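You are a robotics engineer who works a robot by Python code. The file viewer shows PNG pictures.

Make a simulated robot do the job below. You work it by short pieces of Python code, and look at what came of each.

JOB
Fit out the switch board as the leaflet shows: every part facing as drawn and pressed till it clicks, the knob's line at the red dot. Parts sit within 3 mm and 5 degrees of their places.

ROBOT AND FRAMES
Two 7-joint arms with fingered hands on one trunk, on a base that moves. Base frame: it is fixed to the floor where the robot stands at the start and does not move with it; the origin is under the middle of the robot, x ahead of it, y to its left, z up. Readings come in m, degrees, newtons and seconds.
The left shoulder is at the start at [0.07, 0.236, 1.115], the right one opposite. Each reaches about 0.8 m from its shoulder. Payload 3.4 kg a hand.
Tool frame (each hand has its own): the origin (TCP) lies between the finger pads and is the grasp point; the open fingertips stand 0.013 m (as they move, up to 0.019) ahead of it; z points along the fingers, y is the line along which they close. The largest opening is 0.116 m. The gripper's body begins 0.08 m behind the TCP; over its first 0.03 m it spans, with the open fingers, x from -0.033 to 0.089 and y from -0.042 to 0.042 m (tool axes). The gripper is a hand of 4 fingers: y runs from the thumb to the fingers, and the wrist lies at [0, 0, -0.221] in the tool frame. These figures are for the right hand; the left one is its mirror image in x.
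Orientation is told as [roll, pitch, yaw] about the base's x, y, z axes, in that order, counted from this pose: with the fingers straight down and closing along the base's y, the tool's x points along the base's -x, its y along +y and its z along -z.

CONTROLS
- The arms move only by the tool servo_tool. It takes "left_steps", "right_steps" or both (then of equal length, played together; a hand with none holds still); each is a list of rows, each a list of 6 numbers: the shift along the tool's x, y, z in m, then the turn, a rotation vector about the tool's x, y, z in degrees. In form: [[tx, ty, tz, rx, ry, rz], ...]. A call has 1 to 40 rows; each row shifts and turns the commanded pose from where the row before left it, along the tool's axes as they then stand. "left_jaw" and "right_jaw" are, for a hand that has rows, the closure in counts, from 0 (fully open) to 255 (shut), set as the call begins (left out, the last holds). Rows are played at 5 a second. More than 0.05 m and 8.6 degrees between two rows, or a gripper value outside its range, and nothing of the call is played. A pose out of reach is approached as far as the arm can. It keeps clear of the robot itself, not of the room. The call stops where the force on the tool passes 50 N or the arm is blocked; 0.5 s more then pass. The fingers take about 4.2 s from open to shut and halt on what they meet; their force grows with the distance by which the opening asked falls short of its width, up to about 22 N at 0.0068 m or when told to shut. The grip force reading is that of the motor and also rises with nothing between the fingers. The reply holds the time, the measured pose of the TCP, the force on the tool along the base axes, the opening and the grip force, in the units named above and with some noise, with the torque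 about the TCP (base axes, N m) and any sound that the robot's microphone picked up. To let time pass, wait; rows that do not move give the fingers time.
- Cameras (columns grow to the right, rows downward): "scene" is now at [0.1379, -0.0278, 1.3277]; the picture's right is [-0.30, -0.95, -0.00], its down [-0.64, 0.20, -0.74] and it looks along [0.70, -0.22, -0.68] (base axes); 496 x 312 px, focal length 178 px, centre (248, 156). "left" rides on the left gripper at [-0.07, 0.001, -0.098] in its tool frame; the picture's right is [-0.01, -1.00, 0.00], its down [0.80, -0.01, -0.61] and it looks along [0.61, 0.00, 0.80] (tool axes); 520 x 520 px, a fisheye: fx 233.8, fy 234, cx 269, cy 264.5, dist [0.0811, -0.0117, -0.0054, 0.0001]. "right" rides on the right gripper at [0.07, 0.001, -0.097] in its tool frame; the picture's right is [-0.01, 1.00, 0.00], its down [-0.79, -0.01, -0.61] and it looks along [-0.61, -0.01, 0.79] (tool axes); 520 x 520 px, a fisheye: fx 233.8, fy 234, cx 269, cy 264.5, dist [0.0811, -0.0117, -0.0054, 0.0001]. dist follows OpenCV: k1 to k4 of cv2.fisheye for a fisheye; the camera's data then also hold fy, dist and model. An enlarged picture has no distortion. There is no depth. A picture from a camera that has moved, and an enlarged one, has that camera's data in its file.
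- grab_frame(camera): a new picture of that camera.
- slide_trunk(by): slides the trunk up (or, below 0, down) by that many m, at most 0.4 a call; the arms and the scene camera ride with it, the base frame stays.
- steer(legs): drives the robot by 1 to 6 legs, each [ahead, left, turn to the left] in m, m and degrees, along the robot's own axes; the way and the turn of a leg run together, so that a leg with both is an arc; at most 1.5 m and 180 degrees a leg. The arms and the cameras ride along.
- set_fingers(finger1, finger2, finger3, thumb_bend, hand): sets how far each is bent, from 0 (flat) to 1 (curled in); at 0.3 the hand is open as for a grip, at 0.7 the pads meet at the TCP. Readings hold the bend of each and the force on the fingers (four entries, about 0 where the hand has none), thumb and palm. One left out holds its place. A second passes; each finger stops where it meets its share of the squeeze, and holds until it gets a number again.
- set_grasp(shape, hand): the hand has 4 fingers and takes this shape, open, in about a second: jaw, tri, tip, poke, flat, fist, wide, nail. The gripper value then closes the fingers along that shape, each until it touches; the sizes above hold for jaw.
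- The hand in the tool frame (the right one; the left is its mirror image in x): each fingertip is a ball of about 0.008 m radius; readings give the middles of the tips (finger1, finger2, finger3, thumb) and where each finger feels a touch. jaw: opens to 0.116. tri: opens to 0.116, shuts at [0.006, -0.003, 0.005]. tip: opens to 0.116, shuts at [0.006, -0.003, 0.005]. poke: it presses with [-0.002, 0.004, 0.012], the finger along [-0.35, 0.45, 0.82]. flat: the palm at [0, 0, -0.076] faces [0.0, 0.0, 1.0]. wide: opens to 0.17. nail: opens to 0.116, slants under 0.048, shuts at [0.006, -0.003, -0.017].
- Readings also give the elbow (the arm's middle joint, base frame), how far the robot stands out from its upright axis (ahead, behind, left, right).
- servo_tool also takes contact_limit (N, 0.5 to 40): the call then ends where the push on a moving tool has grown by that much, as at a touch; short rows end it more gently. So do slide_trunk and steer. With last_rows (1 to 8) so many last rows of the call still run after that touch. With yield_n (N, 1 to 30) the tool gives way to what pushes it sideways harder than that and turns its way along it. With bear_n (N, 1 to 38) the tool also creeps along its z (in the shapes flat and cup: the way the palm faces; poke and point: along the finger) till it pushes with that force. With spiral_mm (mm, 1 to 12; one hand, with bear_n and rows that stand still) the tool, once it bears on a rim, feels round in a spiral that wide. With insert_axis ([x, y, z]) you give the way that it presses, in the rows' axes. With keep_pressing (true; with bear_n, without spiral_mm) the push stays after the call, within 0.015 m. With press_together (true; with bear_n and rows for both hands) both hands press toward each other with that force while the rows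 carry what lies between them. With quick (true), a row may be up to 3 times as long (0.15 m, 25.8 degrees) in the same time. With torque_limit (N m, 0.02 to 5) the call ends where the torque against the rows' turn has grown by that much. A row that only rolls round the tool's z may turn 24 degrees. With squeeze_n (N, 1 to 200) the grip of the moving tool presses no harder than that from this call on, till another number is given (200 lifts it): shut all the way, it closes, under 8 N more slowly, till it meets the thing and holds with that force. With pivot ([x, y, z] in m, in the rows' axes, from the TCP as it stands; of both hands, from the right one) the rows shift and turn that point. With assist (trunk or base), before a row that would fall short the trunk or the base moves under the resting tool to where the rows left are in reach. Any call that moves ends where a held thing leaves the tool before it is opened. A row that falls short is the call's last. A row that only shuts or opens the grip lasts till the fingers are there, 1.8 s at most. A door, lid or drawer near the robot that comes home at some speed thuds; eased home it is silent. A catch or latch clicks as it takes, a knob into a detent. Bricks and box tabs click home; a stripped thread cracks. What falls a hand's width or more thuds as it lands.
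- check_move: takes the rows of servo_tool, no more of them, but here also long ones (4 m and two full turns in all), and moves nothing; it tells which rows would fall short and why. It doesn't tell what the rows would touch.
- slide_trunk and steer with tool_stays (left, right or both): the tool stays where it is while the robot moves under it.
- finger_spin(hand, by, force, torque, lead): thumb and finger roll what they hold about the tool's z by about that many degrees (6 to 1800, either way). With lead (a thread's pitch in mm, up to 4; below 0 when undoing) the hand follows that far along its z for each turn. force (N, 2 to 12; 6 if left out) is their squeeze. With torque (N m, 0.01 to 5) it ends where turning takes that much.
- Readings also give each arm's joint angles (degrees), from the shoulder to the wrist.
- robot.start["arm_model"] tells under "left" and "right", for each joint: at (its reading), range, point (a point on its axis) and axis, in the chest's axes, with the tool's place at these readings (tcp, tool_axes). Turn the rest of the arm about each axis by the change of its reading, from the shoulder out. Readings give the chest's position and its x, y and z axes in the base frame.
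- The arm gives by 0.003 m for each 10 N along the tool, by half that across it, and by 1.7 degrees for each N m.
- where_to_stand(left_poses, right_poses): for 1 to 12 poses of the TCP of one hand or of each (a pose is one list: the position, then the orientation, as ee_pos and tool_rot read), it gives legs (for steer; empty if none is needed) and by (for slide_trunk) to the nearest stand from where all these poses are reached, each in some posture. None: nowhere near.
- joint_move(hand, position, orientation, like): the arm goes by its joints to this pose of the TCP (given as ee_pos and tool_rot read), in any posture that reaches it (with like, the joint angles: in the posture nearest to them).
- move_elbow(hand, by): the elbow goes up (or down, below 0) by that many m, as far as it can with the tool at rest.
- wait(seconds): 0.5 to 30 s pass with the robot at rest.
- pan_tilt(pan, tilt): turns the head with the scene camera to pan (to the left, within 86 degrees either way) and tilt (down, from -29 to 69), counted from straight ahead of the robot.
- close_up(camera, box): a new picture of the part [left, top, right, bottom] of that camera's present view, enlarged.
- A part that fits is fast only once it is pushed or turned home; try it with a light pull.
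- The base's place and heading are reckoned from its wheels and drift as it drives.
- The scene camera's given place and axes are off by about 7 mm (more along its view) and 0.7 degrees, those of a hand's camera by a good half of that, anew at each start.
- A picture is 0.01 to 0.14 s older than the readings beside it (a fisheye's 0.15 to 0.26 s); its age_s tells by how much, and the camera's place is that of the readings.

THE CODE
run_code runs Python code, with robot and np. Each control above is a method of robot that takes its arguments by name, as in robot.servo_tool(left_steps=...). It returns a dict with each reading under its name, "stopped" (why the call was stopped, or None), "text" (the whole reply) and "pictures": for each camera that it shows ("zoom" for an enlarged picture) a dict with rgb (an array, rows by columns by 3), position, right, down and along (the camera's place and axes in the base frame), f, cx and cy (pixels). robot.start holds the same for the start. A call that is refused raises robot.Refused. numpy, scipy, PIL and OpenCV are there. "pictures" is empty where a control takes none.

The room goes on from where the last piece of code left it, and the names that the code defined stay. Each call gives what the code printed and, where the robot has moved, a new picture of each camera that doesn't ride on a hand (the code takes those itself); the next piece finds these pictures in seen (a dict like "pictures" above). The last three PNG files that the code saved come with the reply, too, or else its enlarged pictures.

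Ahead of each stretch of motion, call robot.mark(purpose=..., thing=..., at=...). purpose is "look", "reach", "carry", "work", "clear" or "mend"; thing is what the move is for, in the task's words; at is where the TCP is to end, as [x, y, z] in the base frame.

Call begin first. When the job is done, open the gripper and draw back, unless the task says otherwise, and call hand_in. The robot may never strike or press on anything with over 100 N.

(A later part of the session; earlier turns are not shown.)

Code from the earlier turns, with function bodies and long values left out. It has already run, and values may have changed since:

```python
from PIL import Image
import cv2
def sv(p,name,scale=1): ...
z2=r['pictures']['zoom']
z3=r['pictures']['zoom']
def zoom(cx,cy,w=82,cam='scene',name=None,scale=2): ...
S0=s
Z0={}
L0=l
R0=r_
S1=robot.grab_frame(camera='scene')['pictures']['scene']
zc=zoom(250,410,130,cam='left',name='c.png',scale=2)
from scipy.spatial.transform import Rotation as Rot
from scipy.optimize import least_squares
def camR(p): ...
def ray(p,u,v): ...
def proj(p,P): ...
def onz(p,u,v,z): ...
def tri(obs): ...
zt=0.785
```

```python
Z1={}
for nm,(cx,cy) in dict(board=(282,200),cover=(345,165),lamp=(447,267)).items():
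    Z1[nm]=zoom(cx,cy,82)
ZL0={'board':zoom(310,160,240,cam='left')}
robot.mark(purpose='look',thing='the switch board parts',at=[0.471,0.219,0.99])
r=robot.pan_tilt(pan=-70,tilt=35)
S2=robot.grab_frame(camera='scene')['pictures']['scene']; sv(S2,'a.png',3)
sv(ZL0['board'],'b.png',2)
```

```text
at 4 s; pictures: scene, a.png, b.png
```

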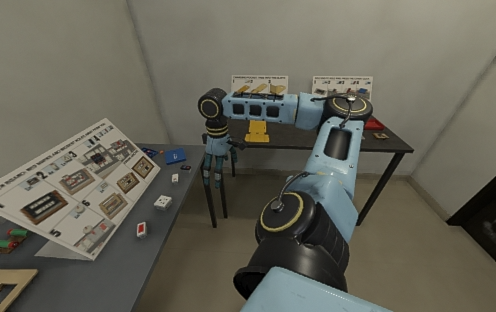

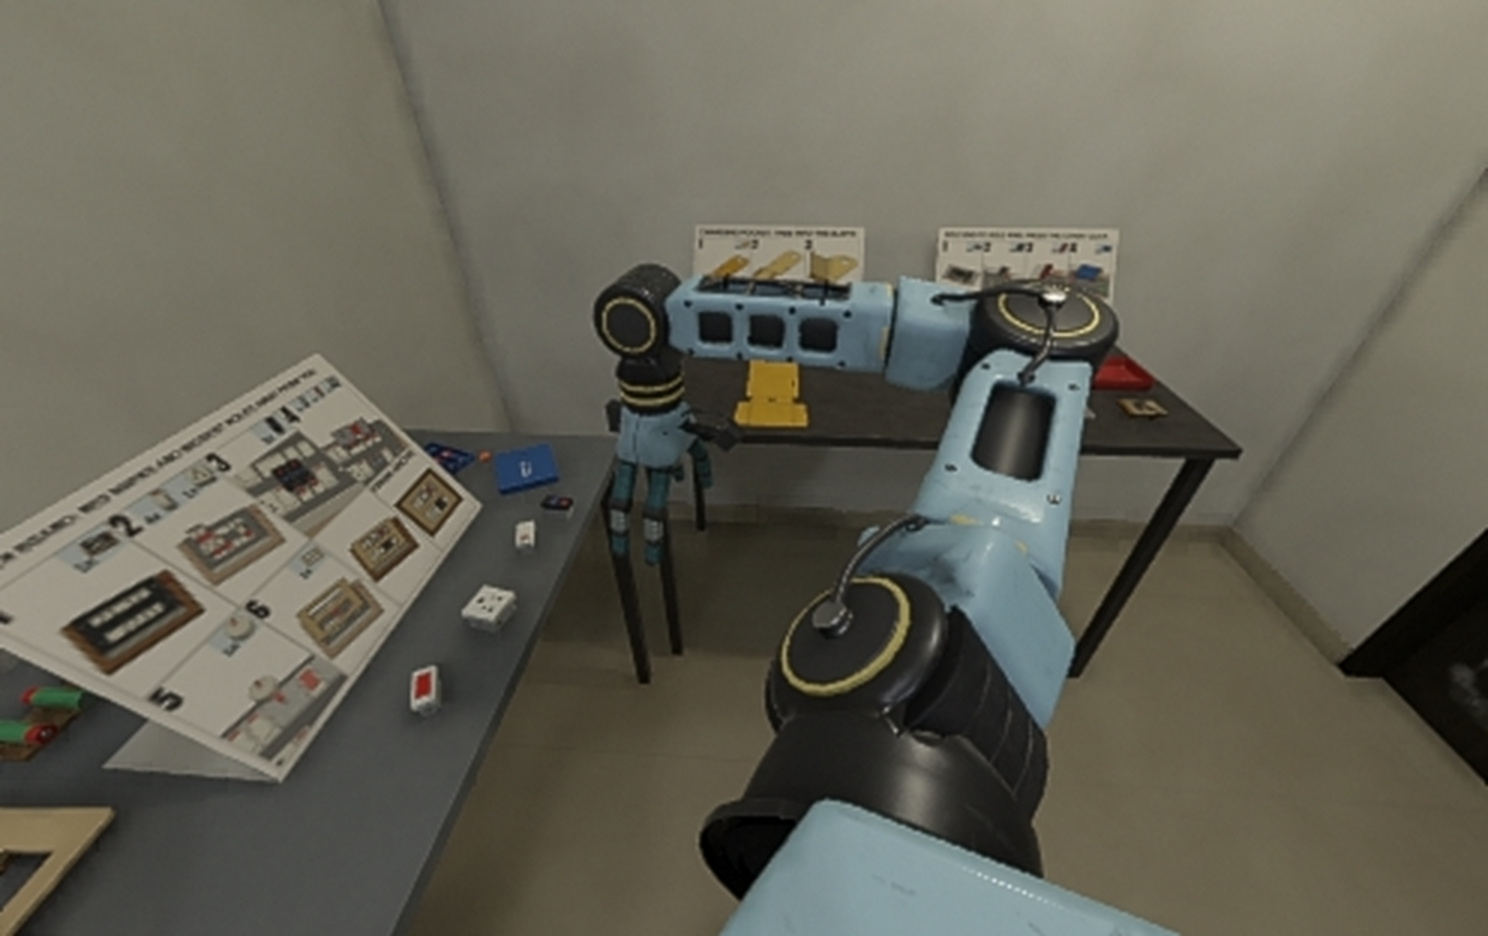

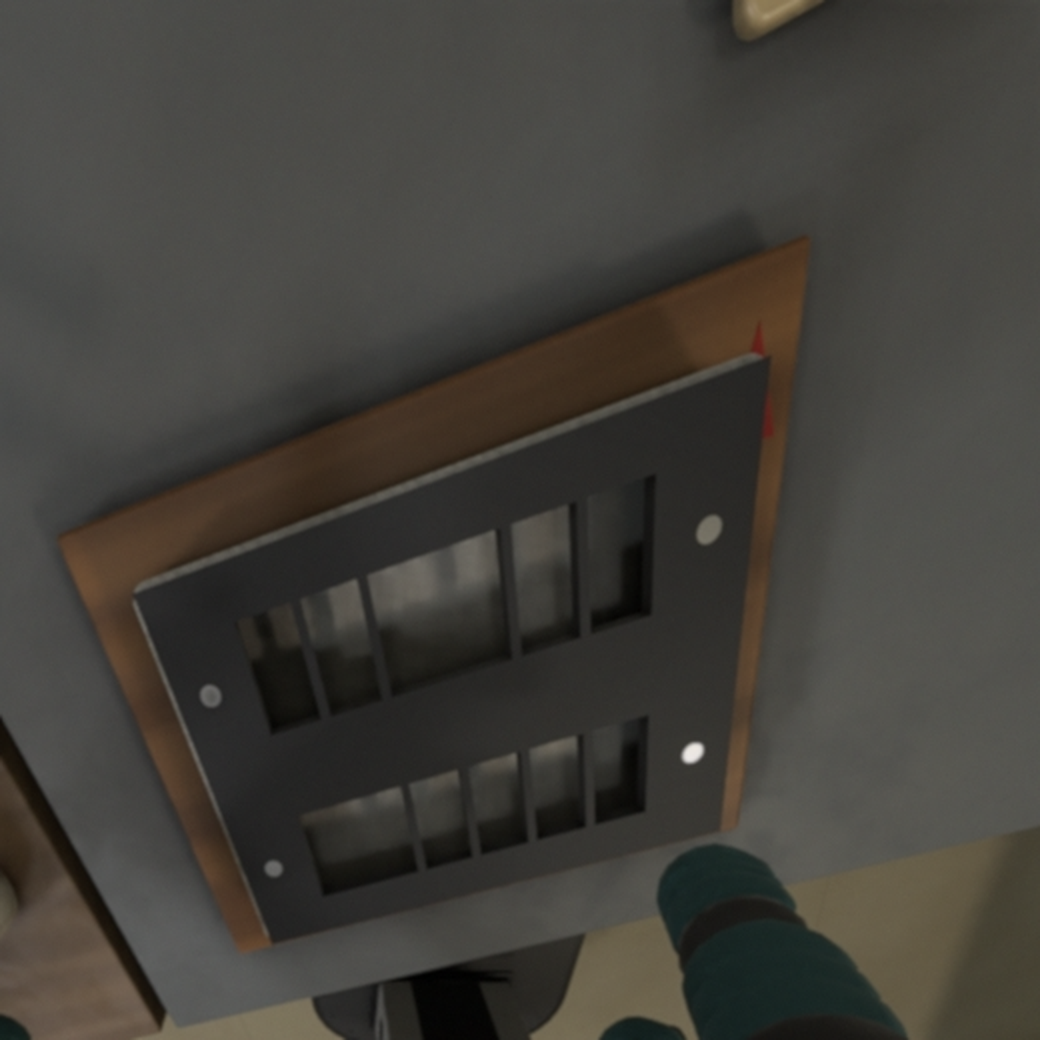

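```python
Z2={}
Z2['behind']=zoom(41,228,82,name='a.png')
Z2['parts']=zoom(155,212,90,name='b.png')
Z2['parts2']=zoom(170,172,82,name='c.png')
```

```text
at 4 s; pictures: a.png, b.png, c.png
```

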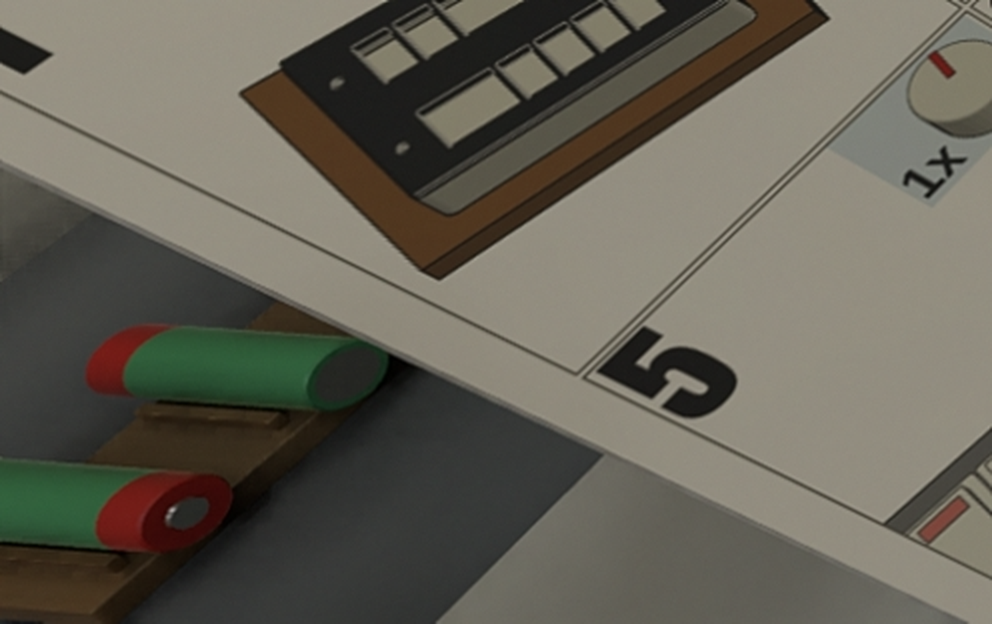

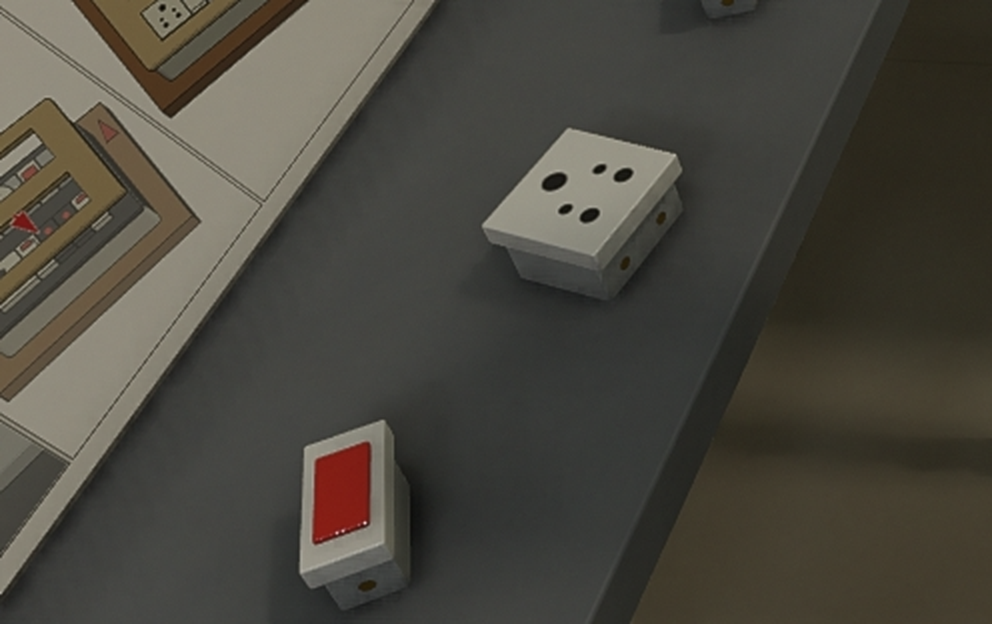

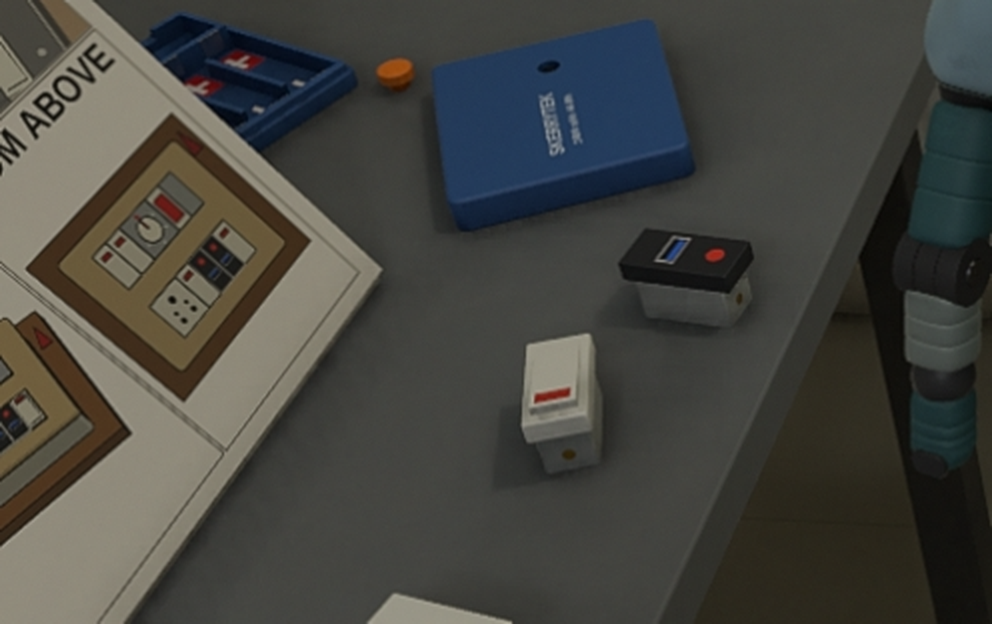

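```python
za=zoom(330,345,200,cam='left',name='a.png')
zb=zoom(410,100,200,cam='right',name='b.png')
zc=zoom(280,320,130,cam='right',name='c.png'); ZR0={'parts':zc}
for (u,v) in [(590,520),(620,835),(650,520),(700,822),(672,520)]:
    o,d=ray(L0,u/2,v/2); print((u,v),[ (y,(o+d*(y-o[1])/d[1])) for y in (0.08,0.06,0)])
for (u,v) in [(890,188),(767,158),(800,215),(690,100),(930,160)]:
    print((u,v),[onz(R0,u/2,v/2,z) for z in (0.15,0.25)])
```

```text
(590, 520) [(0.08, array([-0.1762,  0.08  ,  0.1063])), (0.06, array([-0.2778,  0.06  , -0.0325])), (0, array([-0.5823,  0.    , -0.4487]))]
(620, 835) [(0.08, array([-0.265,  0.08 ,  0.856])), (0.06, array([-0.379 ,  0.06  ,  0.8231])), (0, array([-0.7212,  0.    ,  0.7246]))]
(650, 520) [(0.08, array([0.2059, 0.08  , 0.6274])), (0.06, array([0.1584, 0.06  , 0.5623])), (0, array([0.0158, 0.    , 0.3669]))]
(700, 822) [(0.08, array([0.1362, 0.08  , 0.9657])), (0.06, array([0.0788, 0.06  , 0.9483])), (0, array([-0.0934,  0.    ,  0.8963]))]
(672, 520) [(0.08, array([0.2624, 0.08  , 0.7043])), (0.06, array([0.2228, 0.06  , 0.65  ])), (0, array([0.1041, 0.    , 0.4872]))]
(890, 188) [array([0.1251, 0.208 , 0.15  ]), array([0.1404, 0.1323, 0.25  ])]
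(767, 158) [array([ 0.1273, -0.0698,  0.15  ]), array([ 0.1423, -0.1148,  0.25  ])]
(800, 215) [array([0.222 , 0.0101, 0.15  ]), array([ 0.2265, -0.0438,  0.25  ])]
(690, 100) [array([ 0.0436, -0.2192,  0.15  ]), array([ 0.0678, -0.2477,  0.25  ])]
(930, 160) [array([0.0379, 0.3035, 0.15  ]), array([0.0627, 0.2172, 0.25  ])]
at 4 s; pictures: a.png, b.png, c.png
```

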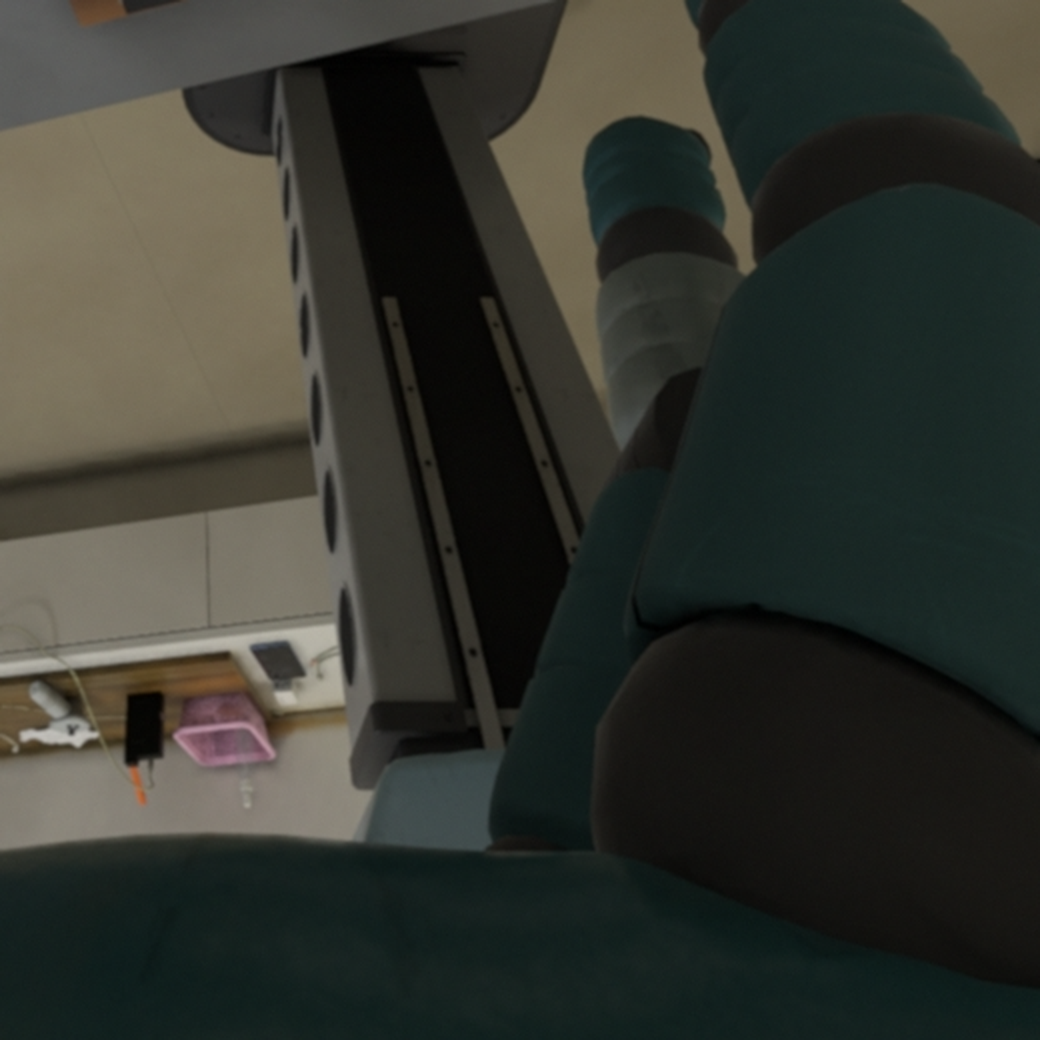

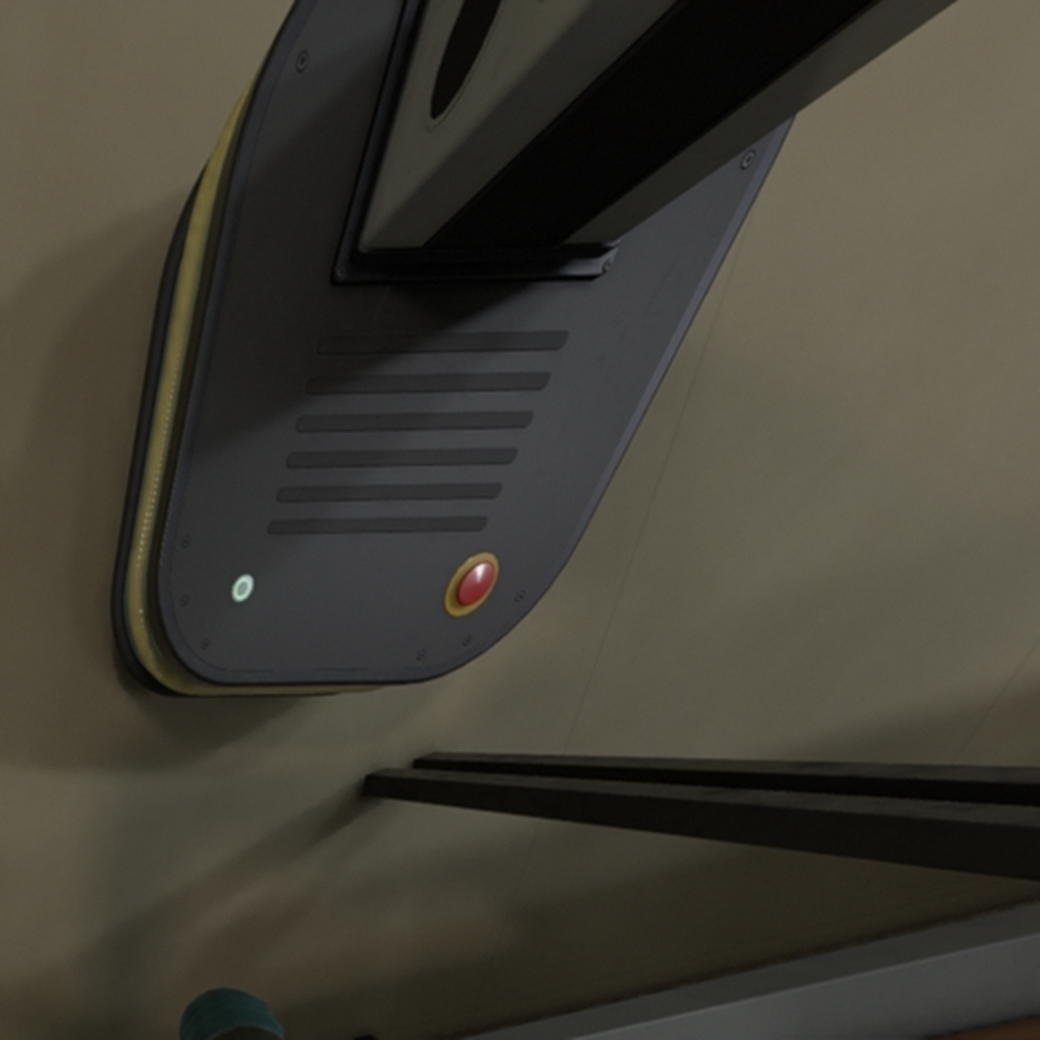

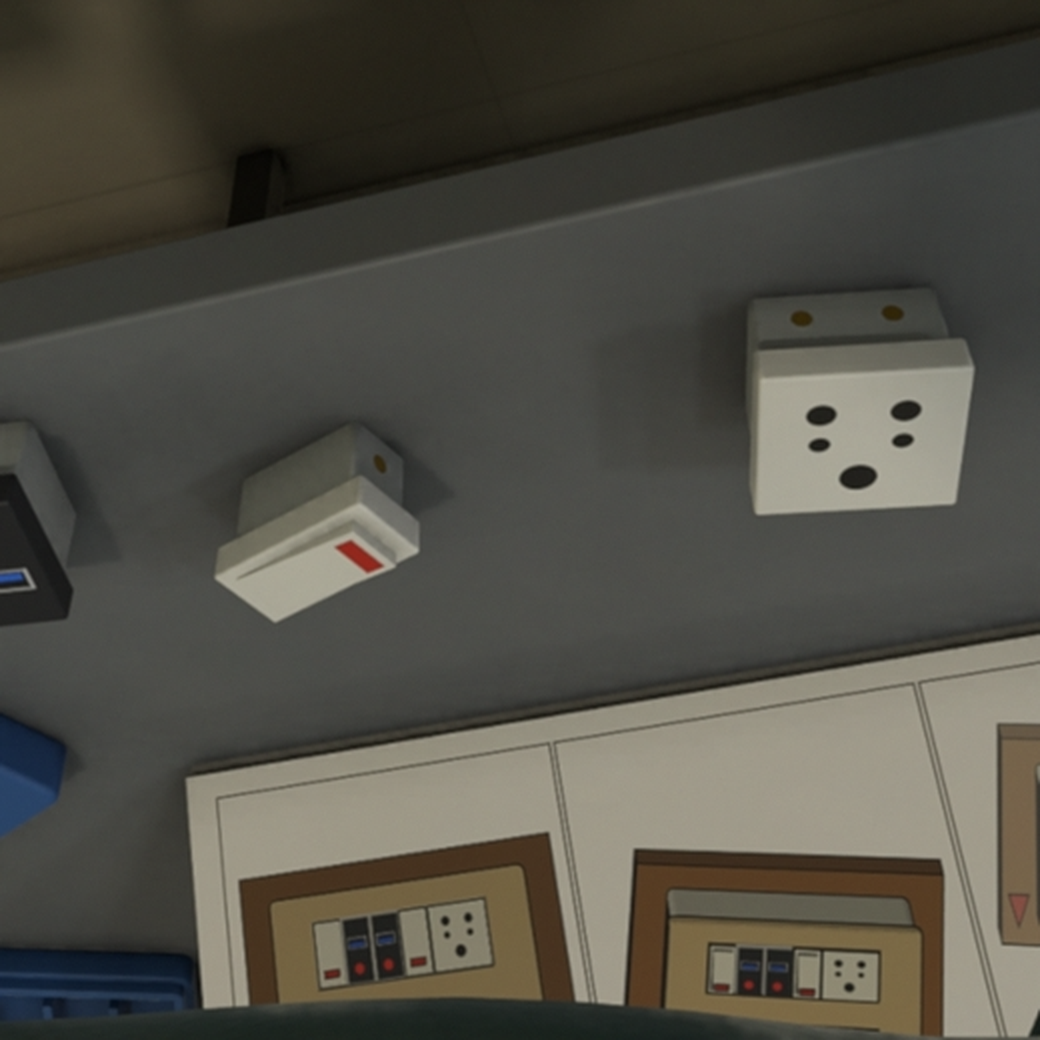

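```python
for (u,v) in [(335,282),(603,277),(270,535),(487,528),(300,683),(160,570),(370,790),(420,762)]:
    print((u,v),[onz(zb,u/2,v/2,z) for z in (0,0.25,0.28)])
AM=robot.start['arm_model']
def fk(hand,q):
    m=AM[hand]; R=np.eye(3); t=np.zeros(3); pts=[]; axs=[]
    for i in range(7):
        p=np.array(m['point'][i]); a=np.array(m['axis'][i]); a=a/np.linalg.norm(a)
        pts.append(R@p+t); axs.append(R@a)
        Ri=Rot.from_rotvec(a*np.radians(q[i]-m['at'][i])).as_matrix()
        t=R@(p-Ri@p)+t; R=R@Ri
    return R@np.array(m['tcp'])+t, R@np.array(m['tool_axes']).T, np.array(pts), np.array(axs)
for h in ('left','right'):
    p,R,pts,ax=fk(h,AM[h]['at']); print(h,p,np.linalg.norm(pts[3]-pts[1]),np.linalg.norm(pts[5]-pts[3]))
    for e in (2,10,20,30,40,60,144):
        q=list(AM[h]['at']); q[3]=e; _,_,pts,_=fk(h,q); print(e,np.linalg.norm(pts[5]-pts[1]).round(3),end='; ')
    print()
print(robot.where_to_stand(right_poses=[[0.95,-0.02,0.81,0,0,16]])['text'])
print([m for m in dir(robot) if not m.startswith('_')])
```

```text
(335, 282) [array([-0.1358,  0.0106,  0.    ]), array([-0.0413, -0.1052,  0.25  ]), array([-0.03  , -0.1191,  0.28  ])]
(603, 277) [array([-0.1358,  0.3096,  0.    ]), array([-0.0413,  0.123 ,  0.25  ]), array([-0.03  ,  0.1006,  0.28  ])]
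(270, 535) [array([0.0564, 0.0157, 0.    ]), array([ 0.1053, -0.1013,  0.25  ]), array([ 0.1112, -0.1153,  0.28  ])]
(487, 528) [array([0.0531, 0.3033, 0.    ]), array([0.1028, 0.1182, 0.25  ]), array([0.1088, 0.096 , 0.28  ])]
(300, 683) [array([0.2091, 0.1229, 0.    ]), array([ 0.2219, -0.0194,  0.25  ]), array([ 0.2234, -0.0365,  0.28  ])]
(160, 570) [array([ 0.0876, -0.123 ,  0.    ]), array([ 0.1291, -0.2072,  0.25  ]), array([ 0.1341, -0.2172,  0.28  ])]
(370, 790) [array([0.3474, 0.3003, 0.    ]), array([0.3274, 0.1159, 0.25  ]), array([0.325 , 0.0938, 0.28  ])]
(420, 762) [array([0.3098, 0.3618, 0.    ]), array([0.2987, 0.1628, 0.25  ]), array([0.2973, 0.139 , 0.28  ])]
left [ 0.4668  0.2211 -0.1229] 0.2749761262364426 0.3047886644873789
2 0.578; 10 0.58; 20 0.578; 30 0.572; 40 0.562; 60 0.528; 144 0.235; 
right [ 0.3271 -0.4773 -0.1548] 0.2750175630755244 0.3048689062531632
2 0.578; 10 0.58; 20 0.578; 30 0.572; 40 0.562; 60 0.529; 144 0.235; 
legs: [[0.375, -0.075, 0.0], [0.0, 0.0, 30.0]]
by: 0.0
['Refused', 'start']
at 4 s; pictures: scene
```

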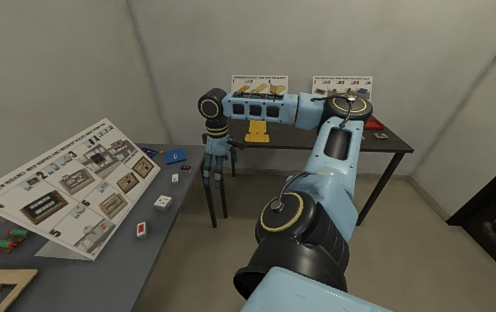

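```python
import time
t0=time.time()
for cam in ('left','right','scene'):
    P=[];A=[]
    for i in range(6):
        r=robot.grab_frame(camera=cam); p=r['pictures'][cam]; P.append(p['position']); A.append(np.r_[p['right'],p['along']])
    print(cam,np.array(P),np.std(A,0),sep='\n')
print(r.keys(), r['text'], time.time()-t0)
print(robot.check_move(right_steps=[[0,0,0,0,0,0]]))
```

```text
left
[[0.5438 0.2199 1.0889]
 [0.5438 0.2199 1.0889]
 [0.5438 0.2199 1.0889]
 [0.5438 0.2199 1.0889]
 [0.5438 0.2199 1.0889]
 [0.5438 0.2199 1.0889]]
[0. 0. 0. 0. 0. 0.]
right
[[ 0.263  -0.478   1.0551]
 [ 0.263  -0.478   1.0551]
 [ 0.263  -0.478   1.0551]
 [ 0.263  -0.478   1.0551]
 [ 0.263  -0.478   1.0551]
 [ 0.263  -0.478   1.0551]]
[0. 0. 0. 0. 0. 0.]
scene
[[ 0.085  -0.0901  1.3395]
 [ 0.085  -0.0901  1.3395]
 [ 0.085  -0.0901  1.3395]
 [ 0.085  -0.0901  1.3395]
 [ 0.085  -0.0901  1.3395]
 [ 0.085  -0.0901  1.3395]]
[0. 0. 0. 0. 0. 0.]
dict_keys(['stopped', 'text', 'taken', 'pictures']) taken 7.1087095737457275
{'stopped': None, 'text': 'every row is in reach\nright fingertips at the last pose, as now bent (base frame): [[0.311, -0.412, 0.954], [0.349, -0.412, 0.954], [0.349, -0.544, 0.954], [0.311, -0.544, 0.954]]', 'every row is in reach': '', 'right fingertips at the last pose, as now bent (base frame)': [[0.311, -0.412, 0.954], [0.349, -0.412, 0.954], [0.349, -0.544, 0.954], [0.311, -0.544, 0.954]], 'pictures': {}}
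at 4 s; pictures: scene
```

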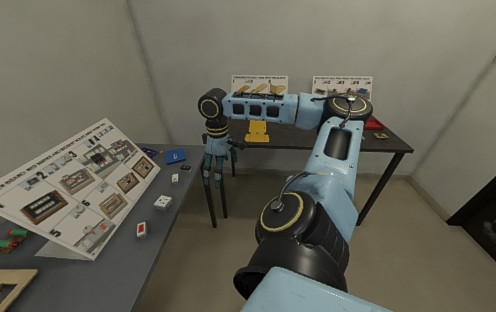

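```python
def ortho(p,c,yaw,W,H,s=5,gain=1.0,grid=10,R=None):
    # image right = board a axis, image up = d axis; W,H in mm; s px per mm
    if R is None:
        y=np.radians(yaw); ea=np.array([np.sin(y),-np.cos(y),0]); ed=np.array([np.cos(y),np.sin(y),0])
    else: ea,ed=R[:,0],R[:,1]
    us=(np.arange(int(W*s))+0.5)/s-W/2; vs=H/2-(np.arange(int(H*s))+0.5)/s
    U,V=np.meshgrid(us,vs); P=np.array(c)+(U.reshape(-1,1)*ea+V.reshape(-1,1)*ed)/1000
    uv=proj(p,P).reshape(U.shape+(2,)).astype(np.float32)-0.5
    im=cv2.remap(p['rgb'],uv[...,0],uv[...,1],cv2.INTER_CUBIC)
    im=(255*np.clip(im/255.*gain,0,1)**0.7).astype(np.uint8)
    if grid:
        for x in np.arange(-(W/2//grid)*grid,W/2,grid):
            for y_ in np.arange(-(H/2//grid)*grid,H/2,grid):
                cv2.circle(im,(int((x+W/2)*s),int((H/2-y_)*s)),1 if (x or y_) else 3,(0,255,255),-1)
    return im
def save(im,n): Image.fromarray(im).save(n)
zb0=ZL0['board']
D=np.array([onz(zb0,u/2,v/2,0.838) for u,v in [(210,696),(709,529),(274,869),(692.5,752.5)]]); print(D)
c=D.mean(0); v=(D[1]+D[3]-D[0]-D[2])/2; yaw=np.degrees(np.arctan2(v[0],-v[1])); print(c,yaw,np.linalg.norm(v),np.linalg.norm(D[0]+D[1]-D[2]-D[3])/2)
save(ortho(zb0,c,yaw,230,170,gain=1.6),'a.png')
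p=z2
D=np.array([onz(p,u/2,v/2,0.838) for u,v in [(305,368),(536,258),(318,452),(566,324)]]); print(D)
c=D.mean(0); v=(D[1]+D[3]-D[0]-D[2])/2; yaw=np.degrees(np.arctan2(v[0],-v[1])); print(c,yaw,np.linalg.norm(v),np.linalg.norm(D[0]+D[1]-D[2]-D[3])/2)
save(ortho(Z0['board'],c,yaw,230,170,gain=1.6),'b.png')
sv(Z1['board'],'c.png',2.5)
```

```text
[[0.4902 0.2571 0.838 ]
 [0.5411 0.0927 0.838 ]
 [0.4205 0.2353 0.838 ]
 [0.4717 0.0713 0.838 ]]
[0.4809 0.1641 0.838 ] 17.24585948571868 0.1719780980084867 0.07280999372531678
[[0.4974 0.2423 0.838 ]
 [0.5466 0.0834 0.838 ]
 [0.4301 0.2231 0.838 ]
 [0.4781 0.0638 0.838 ]]
[0.4881 0.1532 0.838 ] 16.998785957705305 0.16634189730035964 0.07063029299424191
at 4 s; pictures: a.png, b.png, c.png
```

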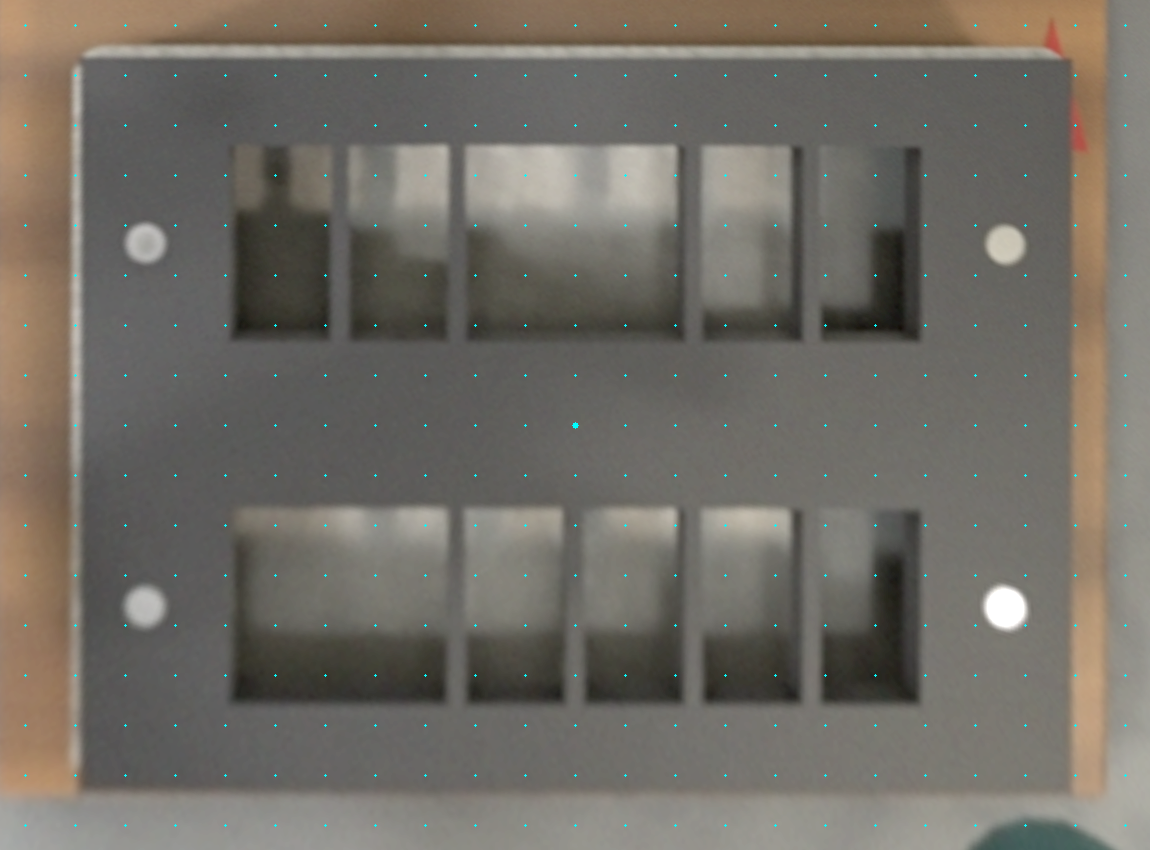

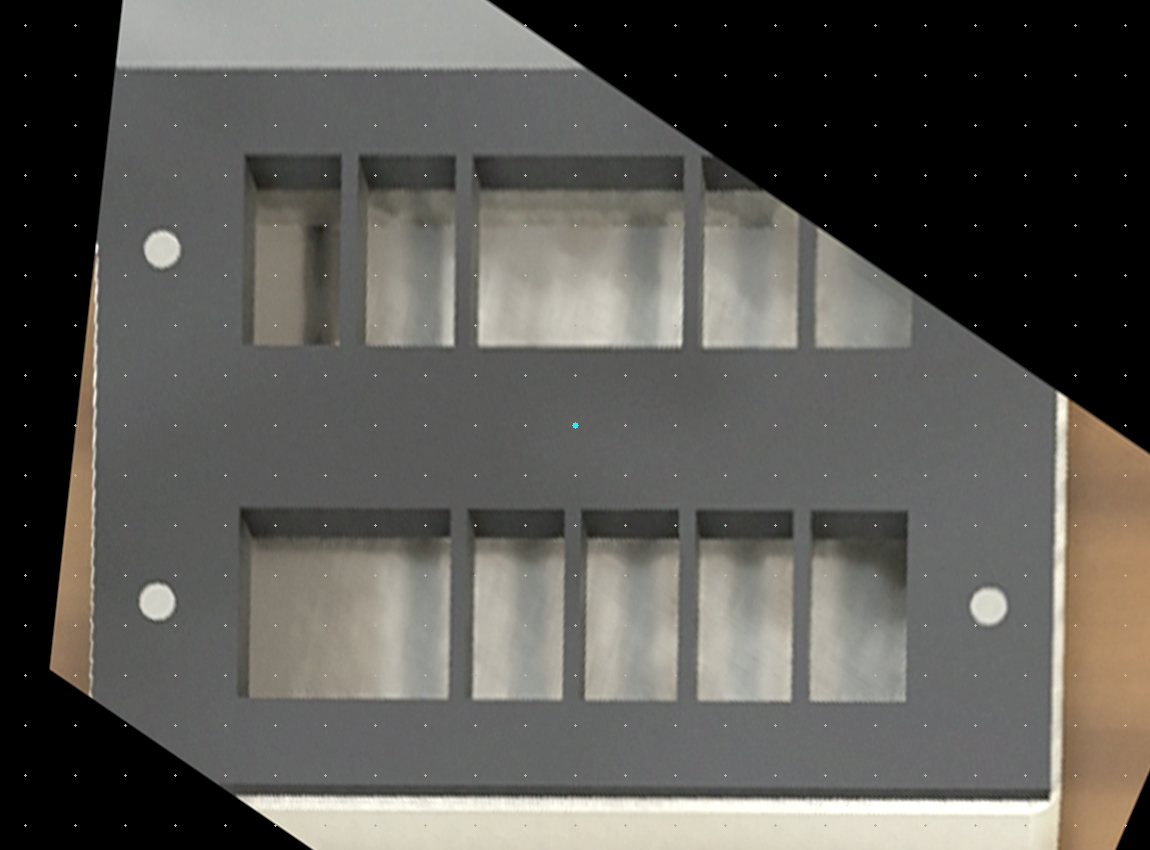

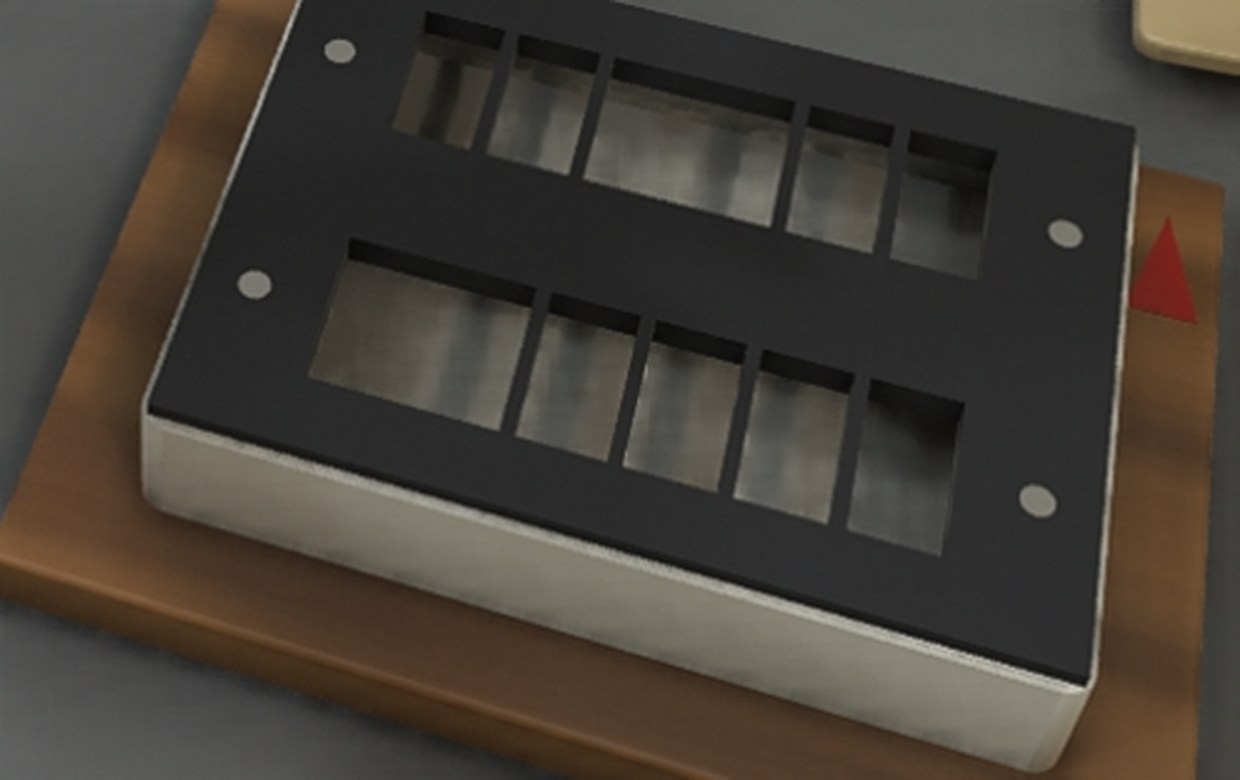

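```python
R0t=np.diag([-1.,1,-1])
def Rtool(rpy): return Rot.from_euler('xyz',rpy,degrees=True).as_matrix()@R0t
def rpy_of(R): return Rot.from_matrix(R@R0t).as_euler('xyz',degrees=True)
def Rz(d): return Rot.from_euler('z',d,degrees=True).as_matrix()
TH=16.5; TO=np.array([0.292,0.297]); EA=np.array([np.sin(np.radians(TH)),-np.cos(np.radians(TH))]); ED=np.array([np.cos(np.radians(TH)),np.sin(np.radians(TH))])
def T2B(a,d,z=0): return np.r_[TO+a*EA+d*ED,z]
def B2T(P): return np.array([(P[:2]-TO)@EA,(P[:2]-TO)@ED,P[2] if len(P)>2 else 0])
def ik(hand,P,R,stand,q0=None,w=0.02):
    # stand=(x,y,heading,chest z)
    Rb=Rz(stand[2]); o=np.array([stand[0],stand[1],stand[3]])
    Pc=Rb.T@(P-o); Rc=Rb.T@R; rg=np.array(AM[hand]['range']); mid=rg.mean(1); half=(rg[:,1]-rg[:,0])/2
    q0=np.clip(AM[hand]['at'] if q0 is None else q0,rg[:,0]+1,rg[:,1]-1)
    lo=rg[:,0].copy(); hi=rg[:,1].copy(); lo[6]=-400; hi[6]=400
    def f(q):
        p,Rq,_,_=fk(hand,q)
        return np.r_[(p-Pc)*100,Rot.from_matrix(Rq@Rc.T).as_rotvec()*30,w*((q-mid)/half)[:6]**3*10]
    s=least_squares(f,q0,bounds=(lo,hi),x_scale=50)
    p,Rq,pts,_=fk(hand,s.x)
    return s.x,np.linalg.norm(s.fun[:6])*10,pts@Rb.T+o
for a,d,h in [(0.31,-0.33,12),(0.31,-0.33,20),(0.30,-0.28,0)]:
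    stn=np.r_[T2B(a,d)[:2],TH+h,1.115]; print(stn)
    for nm,(pa,pd,z,yw) in dict(sock=(0.75,0.05,0.815,3),sw2=(0.885,0.058,0.815,-55),usb=(0.969,0.043,0.815,15),lamp=(0.627,0.066,0.815,-52),slotS=(0.141,0.11,0.85,17),slotShi=(0.141,0.11,0.95,17),slot6=(0.245,0.11,0.85,17)).items():
        q,e,pts=ik('right',T2B(pa,pd,z),Rtool([0,0,yw]),stn); print(nm,q.round(0),round(e,2),B2T(pts[3]))
```

```text
[ 0.0636 -0.094  28.5     1.115 ]
sock [ 44. 114. -72. 116.  96. -60. -61.] 0.01 [ 0.7922 -0.2132  1.1843]
sw2 [ 49. 110. -79.  87. 106. -64. -31.] 0.0 [ 0.7966 -0.2048  1.1632]
usb [  53.  104.  -84.   65.  112.  -68. -120.] 0.0 [ 0.7983 -0.1868  1.1414]
lamp [ 19. 105. -42. 127.  88. -64.  21.] 0.01 [ 0.7889 -0.1552  1.1699]
slotS [ 88.  -1. -95.  70.  90. -84.  -7.] 0.01 [0.4374 0.0453 1.1014]
slotShi [102.  -1. -95.  70. 103. -89.  -8.] 0.02 [0.4378 0.0403 1.1686]
slot6 [ 91.  21. -98.  95.  90. -82.  -5.] 0.0 [0.5427 0.0598 1.1142]
[ 0.0636 -0.094  36.5     1.115 ]
sock [ 51. 126. -85. 118.  98. -56. -66.] 0.01 [ 0.7674 -0.2037  1.2045]
sw2 [ 59. 120. -93.  88. 109. -61. -36.] 0.01 [ 0.7766 -0.192   1.1732]
usb [  71.  114. -101.   64.  111.  -68. -124.] 0.0 [ 0.7816 -0.1748  1.1386]
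lamp [ 42. 116. -71. 132.  89. -59.  18.] 0.02 [ 0.7695 -0.153   1.1935]
slotS [ 89.  12. -97.  82.  90. -83.  -1.] 0.01 [0.4423 0.0812 1.1085]
slotShi [103.  12. -97.  82. 104. -88.  -2.] 0.01 [0.4438 0.0749 1.1753]
slot6 [ 90.  34. -98. 105.  88. -82.   0.] 0.0 [0.5461 0.0865 1.1134]
[ 0.1087 -0.0702 16.5     1.115 ]
sock [ 27. 105. -50. 118.  92. -64. -59.] 0.01 [ 0.8048 -0.219   1.1691]
sw2 [ 32. 101. -56.  90. 100. -67. -29.] 0.0 [ 0.8081 -0.2145  1.1495]
usb [  31.   96.  -54.   69.  103.  -71. -116.] 0.0 [ 0.8097 -0.2002  1.1282]
lamp [ 45.  87. -60. 129.  78. -80.  21.] 0.01 [ 0.8067 -0.1729  1.0963]
slotS [ 86. -15. -94.  68.  88. -85.  -8.] 0.03 [0.4377 0.0443 1.0966]
slotShi [102. -15. -93.  67. 103. -89.  -9.] 0.03 [0.4376 0.0392 1.1695]
slot6 [ 91.   8. -99.  94.  90. -81.  -4.] 0.01 [0.5429 0.0627 1.1162]
at 4 s; pictures: none, as the robot has not moved
```

```python
st=dict(robot.start); LOG=[]
def upd(r,show=True,hand='right'):
    global st
    st={**st,**{k:v for k,v in r.items() if k!='pictures'}}; LOG.append({k:v for k,v in r.items() if k!='pictures'})
    if show:
        known=set(robot.start.keys())
        print('t',r.get('time_s'),'stopped',r['stopped'],'|',{k:v for k,v in r.items() if k not in known})
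        print('  ',*[f"{k}={r.get(hand+'_'+k)}" for k in ('ee_pos','tool_rot','contact_force','width','grasp_force','finger forces','joint angles','elbow')], 'base',r.get('robot x, y, heading'),'chest',r.get('chest position'))
    return r
def leg_to(x,y,h):
    x0,y0,h0=st['robot x, y, heading']; th=np.radians(h-h0)
    d=Rz(-h0-np.degrees(th)/2)[:2,:2]@np.array([x-x0,y-y0])/np.sinc(th/2/np.pi)
    return [float(d[0]),float(d[1]),float(h-h0)]
robot.mark(purpose='reach',thing='socket',at=[0.61,-0.265,0.96])
r=upd(robot.steer(legs=[leg_to(0.055,-0.085,36)]))
r=upd(robot.pan_tilt(pan=-38,tilt=48))
print(r['pictures'].keys())
H1=robot.grab_frame(camera='right')['pictures']['right']; sv(H1,'a.png',2)
print({k:v for k,v in H1.items() if k!='rgb'})
```

```text
t 6.1 stopped None | {}
   ee_pos=[0.6074, -0.2697, 0.9596] tool_rot=[0.1, 0.0, 36.8] contact_force=[-0.5, 0.0, -0.3] width=0.1161 grasp_force=0.2 finger forces=[0.0, 0.0, 0.0, 0.1, 0.1, 0.0] joint angles=[52.6, 109.5, -48.5, 114.7, 103.0, -90.2, -80.4] elbow=[0.3777, -0.4716, 1.1743] base [0.0591, -0.0807, 36.6] chest [0.0586, -0.0849, 1.1153]
t 7.5 stopped None | {}
   ee_pos=[0.6076, -0.2696, 0.9594] tool_rot=[0.1, 0.0, 36.8] contact_force=[-0.1, 0.0, 0.2] width=0.1161 grasp_force=0.2 finger forces=[0.1, 0.0, 0.0, 0.0, 0.1, 0.0] joint angles=[52.6, 109.4, -48.5, 114.7, 103.0, -90.2, -80.4] elbow=[0.3777, -0.4716, 1.1743] base [0.059, -0.0807, 36.6] chest [0.0589, -0.0847, 1.1153]
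dict_keys([])
{'position': array([ 0.5526, -0.3087,  1.0534]), 'right': array([-0.5928,  0.8054,  0.0011]), 'down': array([0.6418, 0.4715, 0.6048]), 'along': array([ 0.4865,  0.3592, -0.7964]), 'f': 233.8, 'cx': 269.0, 'cy': 264.5, 'fy': 234.0, 'dist': array([ 0.0811, -0.0117, -0.0054,  0.0001]), 'model': 'fisheye', 'age_s': 0.217}
at 7 s; pictures: scene, a.png
```

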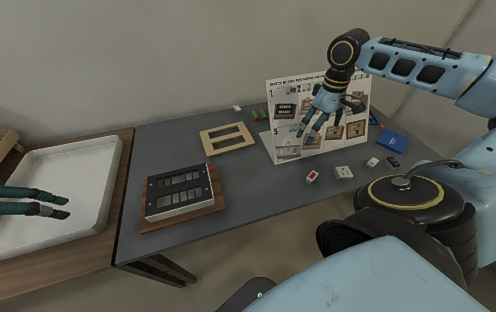

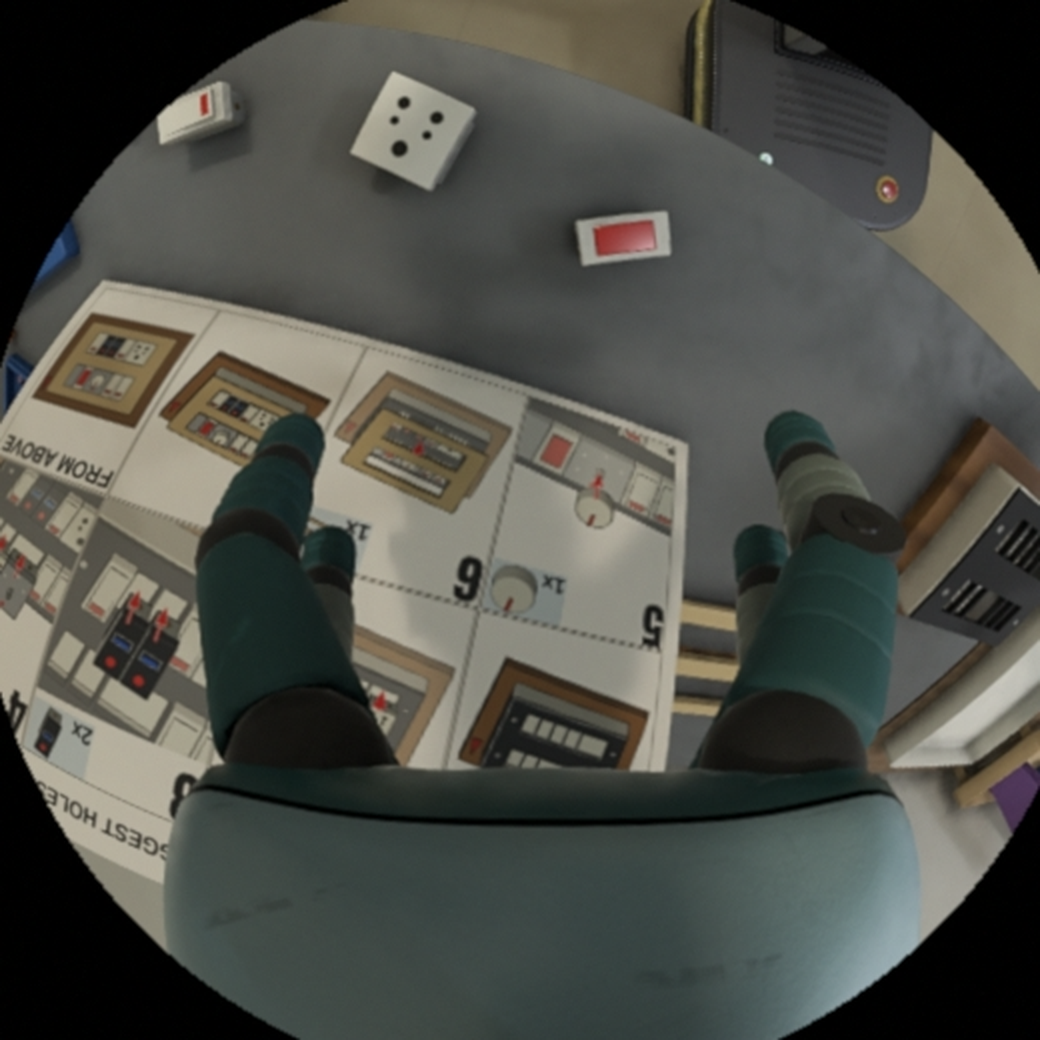

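```python
def pose(hand='right'): return np.array(st[hand+'_ee_pos'],float),Rtool(st[hand+'_tool_rot'])
def rel_cam(p,P,R): return R.T@(np.array(p['position'])-P),R.T@camR(p)
a=rel_cam(R0,np.array(robot.start['right_ee_pos']),Rtool(robot.start['right_tool_rot'])); b=rel_cam(H1,*pose())
print(a,b,sep='\n')
EXT0={'right':(np.array([0.07,0.001,-0.097]),Rot.from_matrix([a[1],b[1]]).mean().as_matrix())}
EXT=dict(EXT0)
def setcam(p,ext=None):
    t,Rc=ext or EXT[p['hand']]; q=dict(p); M=p['R']@Rc
    q['position']=p['P']+p['R']@t; q['right'],q['down'],q['along']=M[:,0],M[:,1],M[:,2]; return q
def tag(p,hand):
    p=dict(p); p['hand']=hand; p['P'],p['R']=pose(hand); p['raw']=(np.array(p['position']),camR(p)); p['tips']=np.array(st[hand+'_fingertips']); p['t']=st['time_s']; return setcam(p)
def hfull(hand='right'): return tag(robot.grab_frame(camera=hand)['pictures'][hand],hand)
def hzoom(u,v,w,hand='right'):
    u=min(max(u,w/2),520-w/2); v=min(max(v,w/2),520-w/2)
    return tag(zoom(u,v,w,cam=hand),hand)
def hat(P,w,hand='right'):
    f=dict(H1 if hand=='right' else L0); f['hand']=hand; f['P'],f['R']=pose(hand); u,v=proj(setcam(f),P)[0]; return hzoom(u,v,w,hand)
def sat(P,w=82):
    s=robot.grab_frame(camera='scene')['pictures']['scene']; u,v=proj(s,P)[0]; h=w*312/496
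    return zoom(min(max(u,w/2),496-w/2),min(max(v,h/2),312-h/2),w)
V1={'full':hfull(),'sock':hzoom(207,66,90),'lamp':hzoom(312,119,80),'leaf':hzoom(270,240,150),'above':hzoom(62,185,90),'tips':hzoom(270,250,300),'p4':hzoom(40,280,80)}
def mosaic(ps,n,cols=2,scale=1):
    ims=[p['rgb'] if isinstance(p,dict) else p for p in ps]; h=max(i.shape[0] for i in ims); w=max(i.shape[1] for i in ims); rows=-(-len(ims)//cols)
    M=np.zeros((rows*h,cols*w,3),np.uint8)
    for k,i in enumerate(ims): M[k//cols*h:k//cols*h+i.shape[0],k%cols*w:k%cols*w+i.shape[1]]=i
    sv({'rgb':M},n,scale)
mosaic([V1[k] for k in ('sock','lamp','leaf','above','tips','p4')],'a.png',3)
print([(k,V1[k]['f']) for k in V1])
```

```text
(array([ 0.0686,  0.0013, -0.0958]), array([[-0.0105, -0.7945, -0.6072],
       [ 0.9999, -0.0078, -0.0072],
       [ 0.001 , -0.6072,  0.7945]]))
(array([ 0.0675,  0.0018, -0.094 ]), array([[-0.0078, -0.7964, -0.6048],
       [ 1.    , -0.0058, -0.0052],
       [ 0.0006, -0.6048,  0.7964]]))
[('full', 233.8), ('sock', 574.1), ('lamp', 1002.0), ('leaf', 751.2), ('above', 263.3), ('tips', 304.9), ('p4', 561.3)]
at 7 s; pictures: a.png
```

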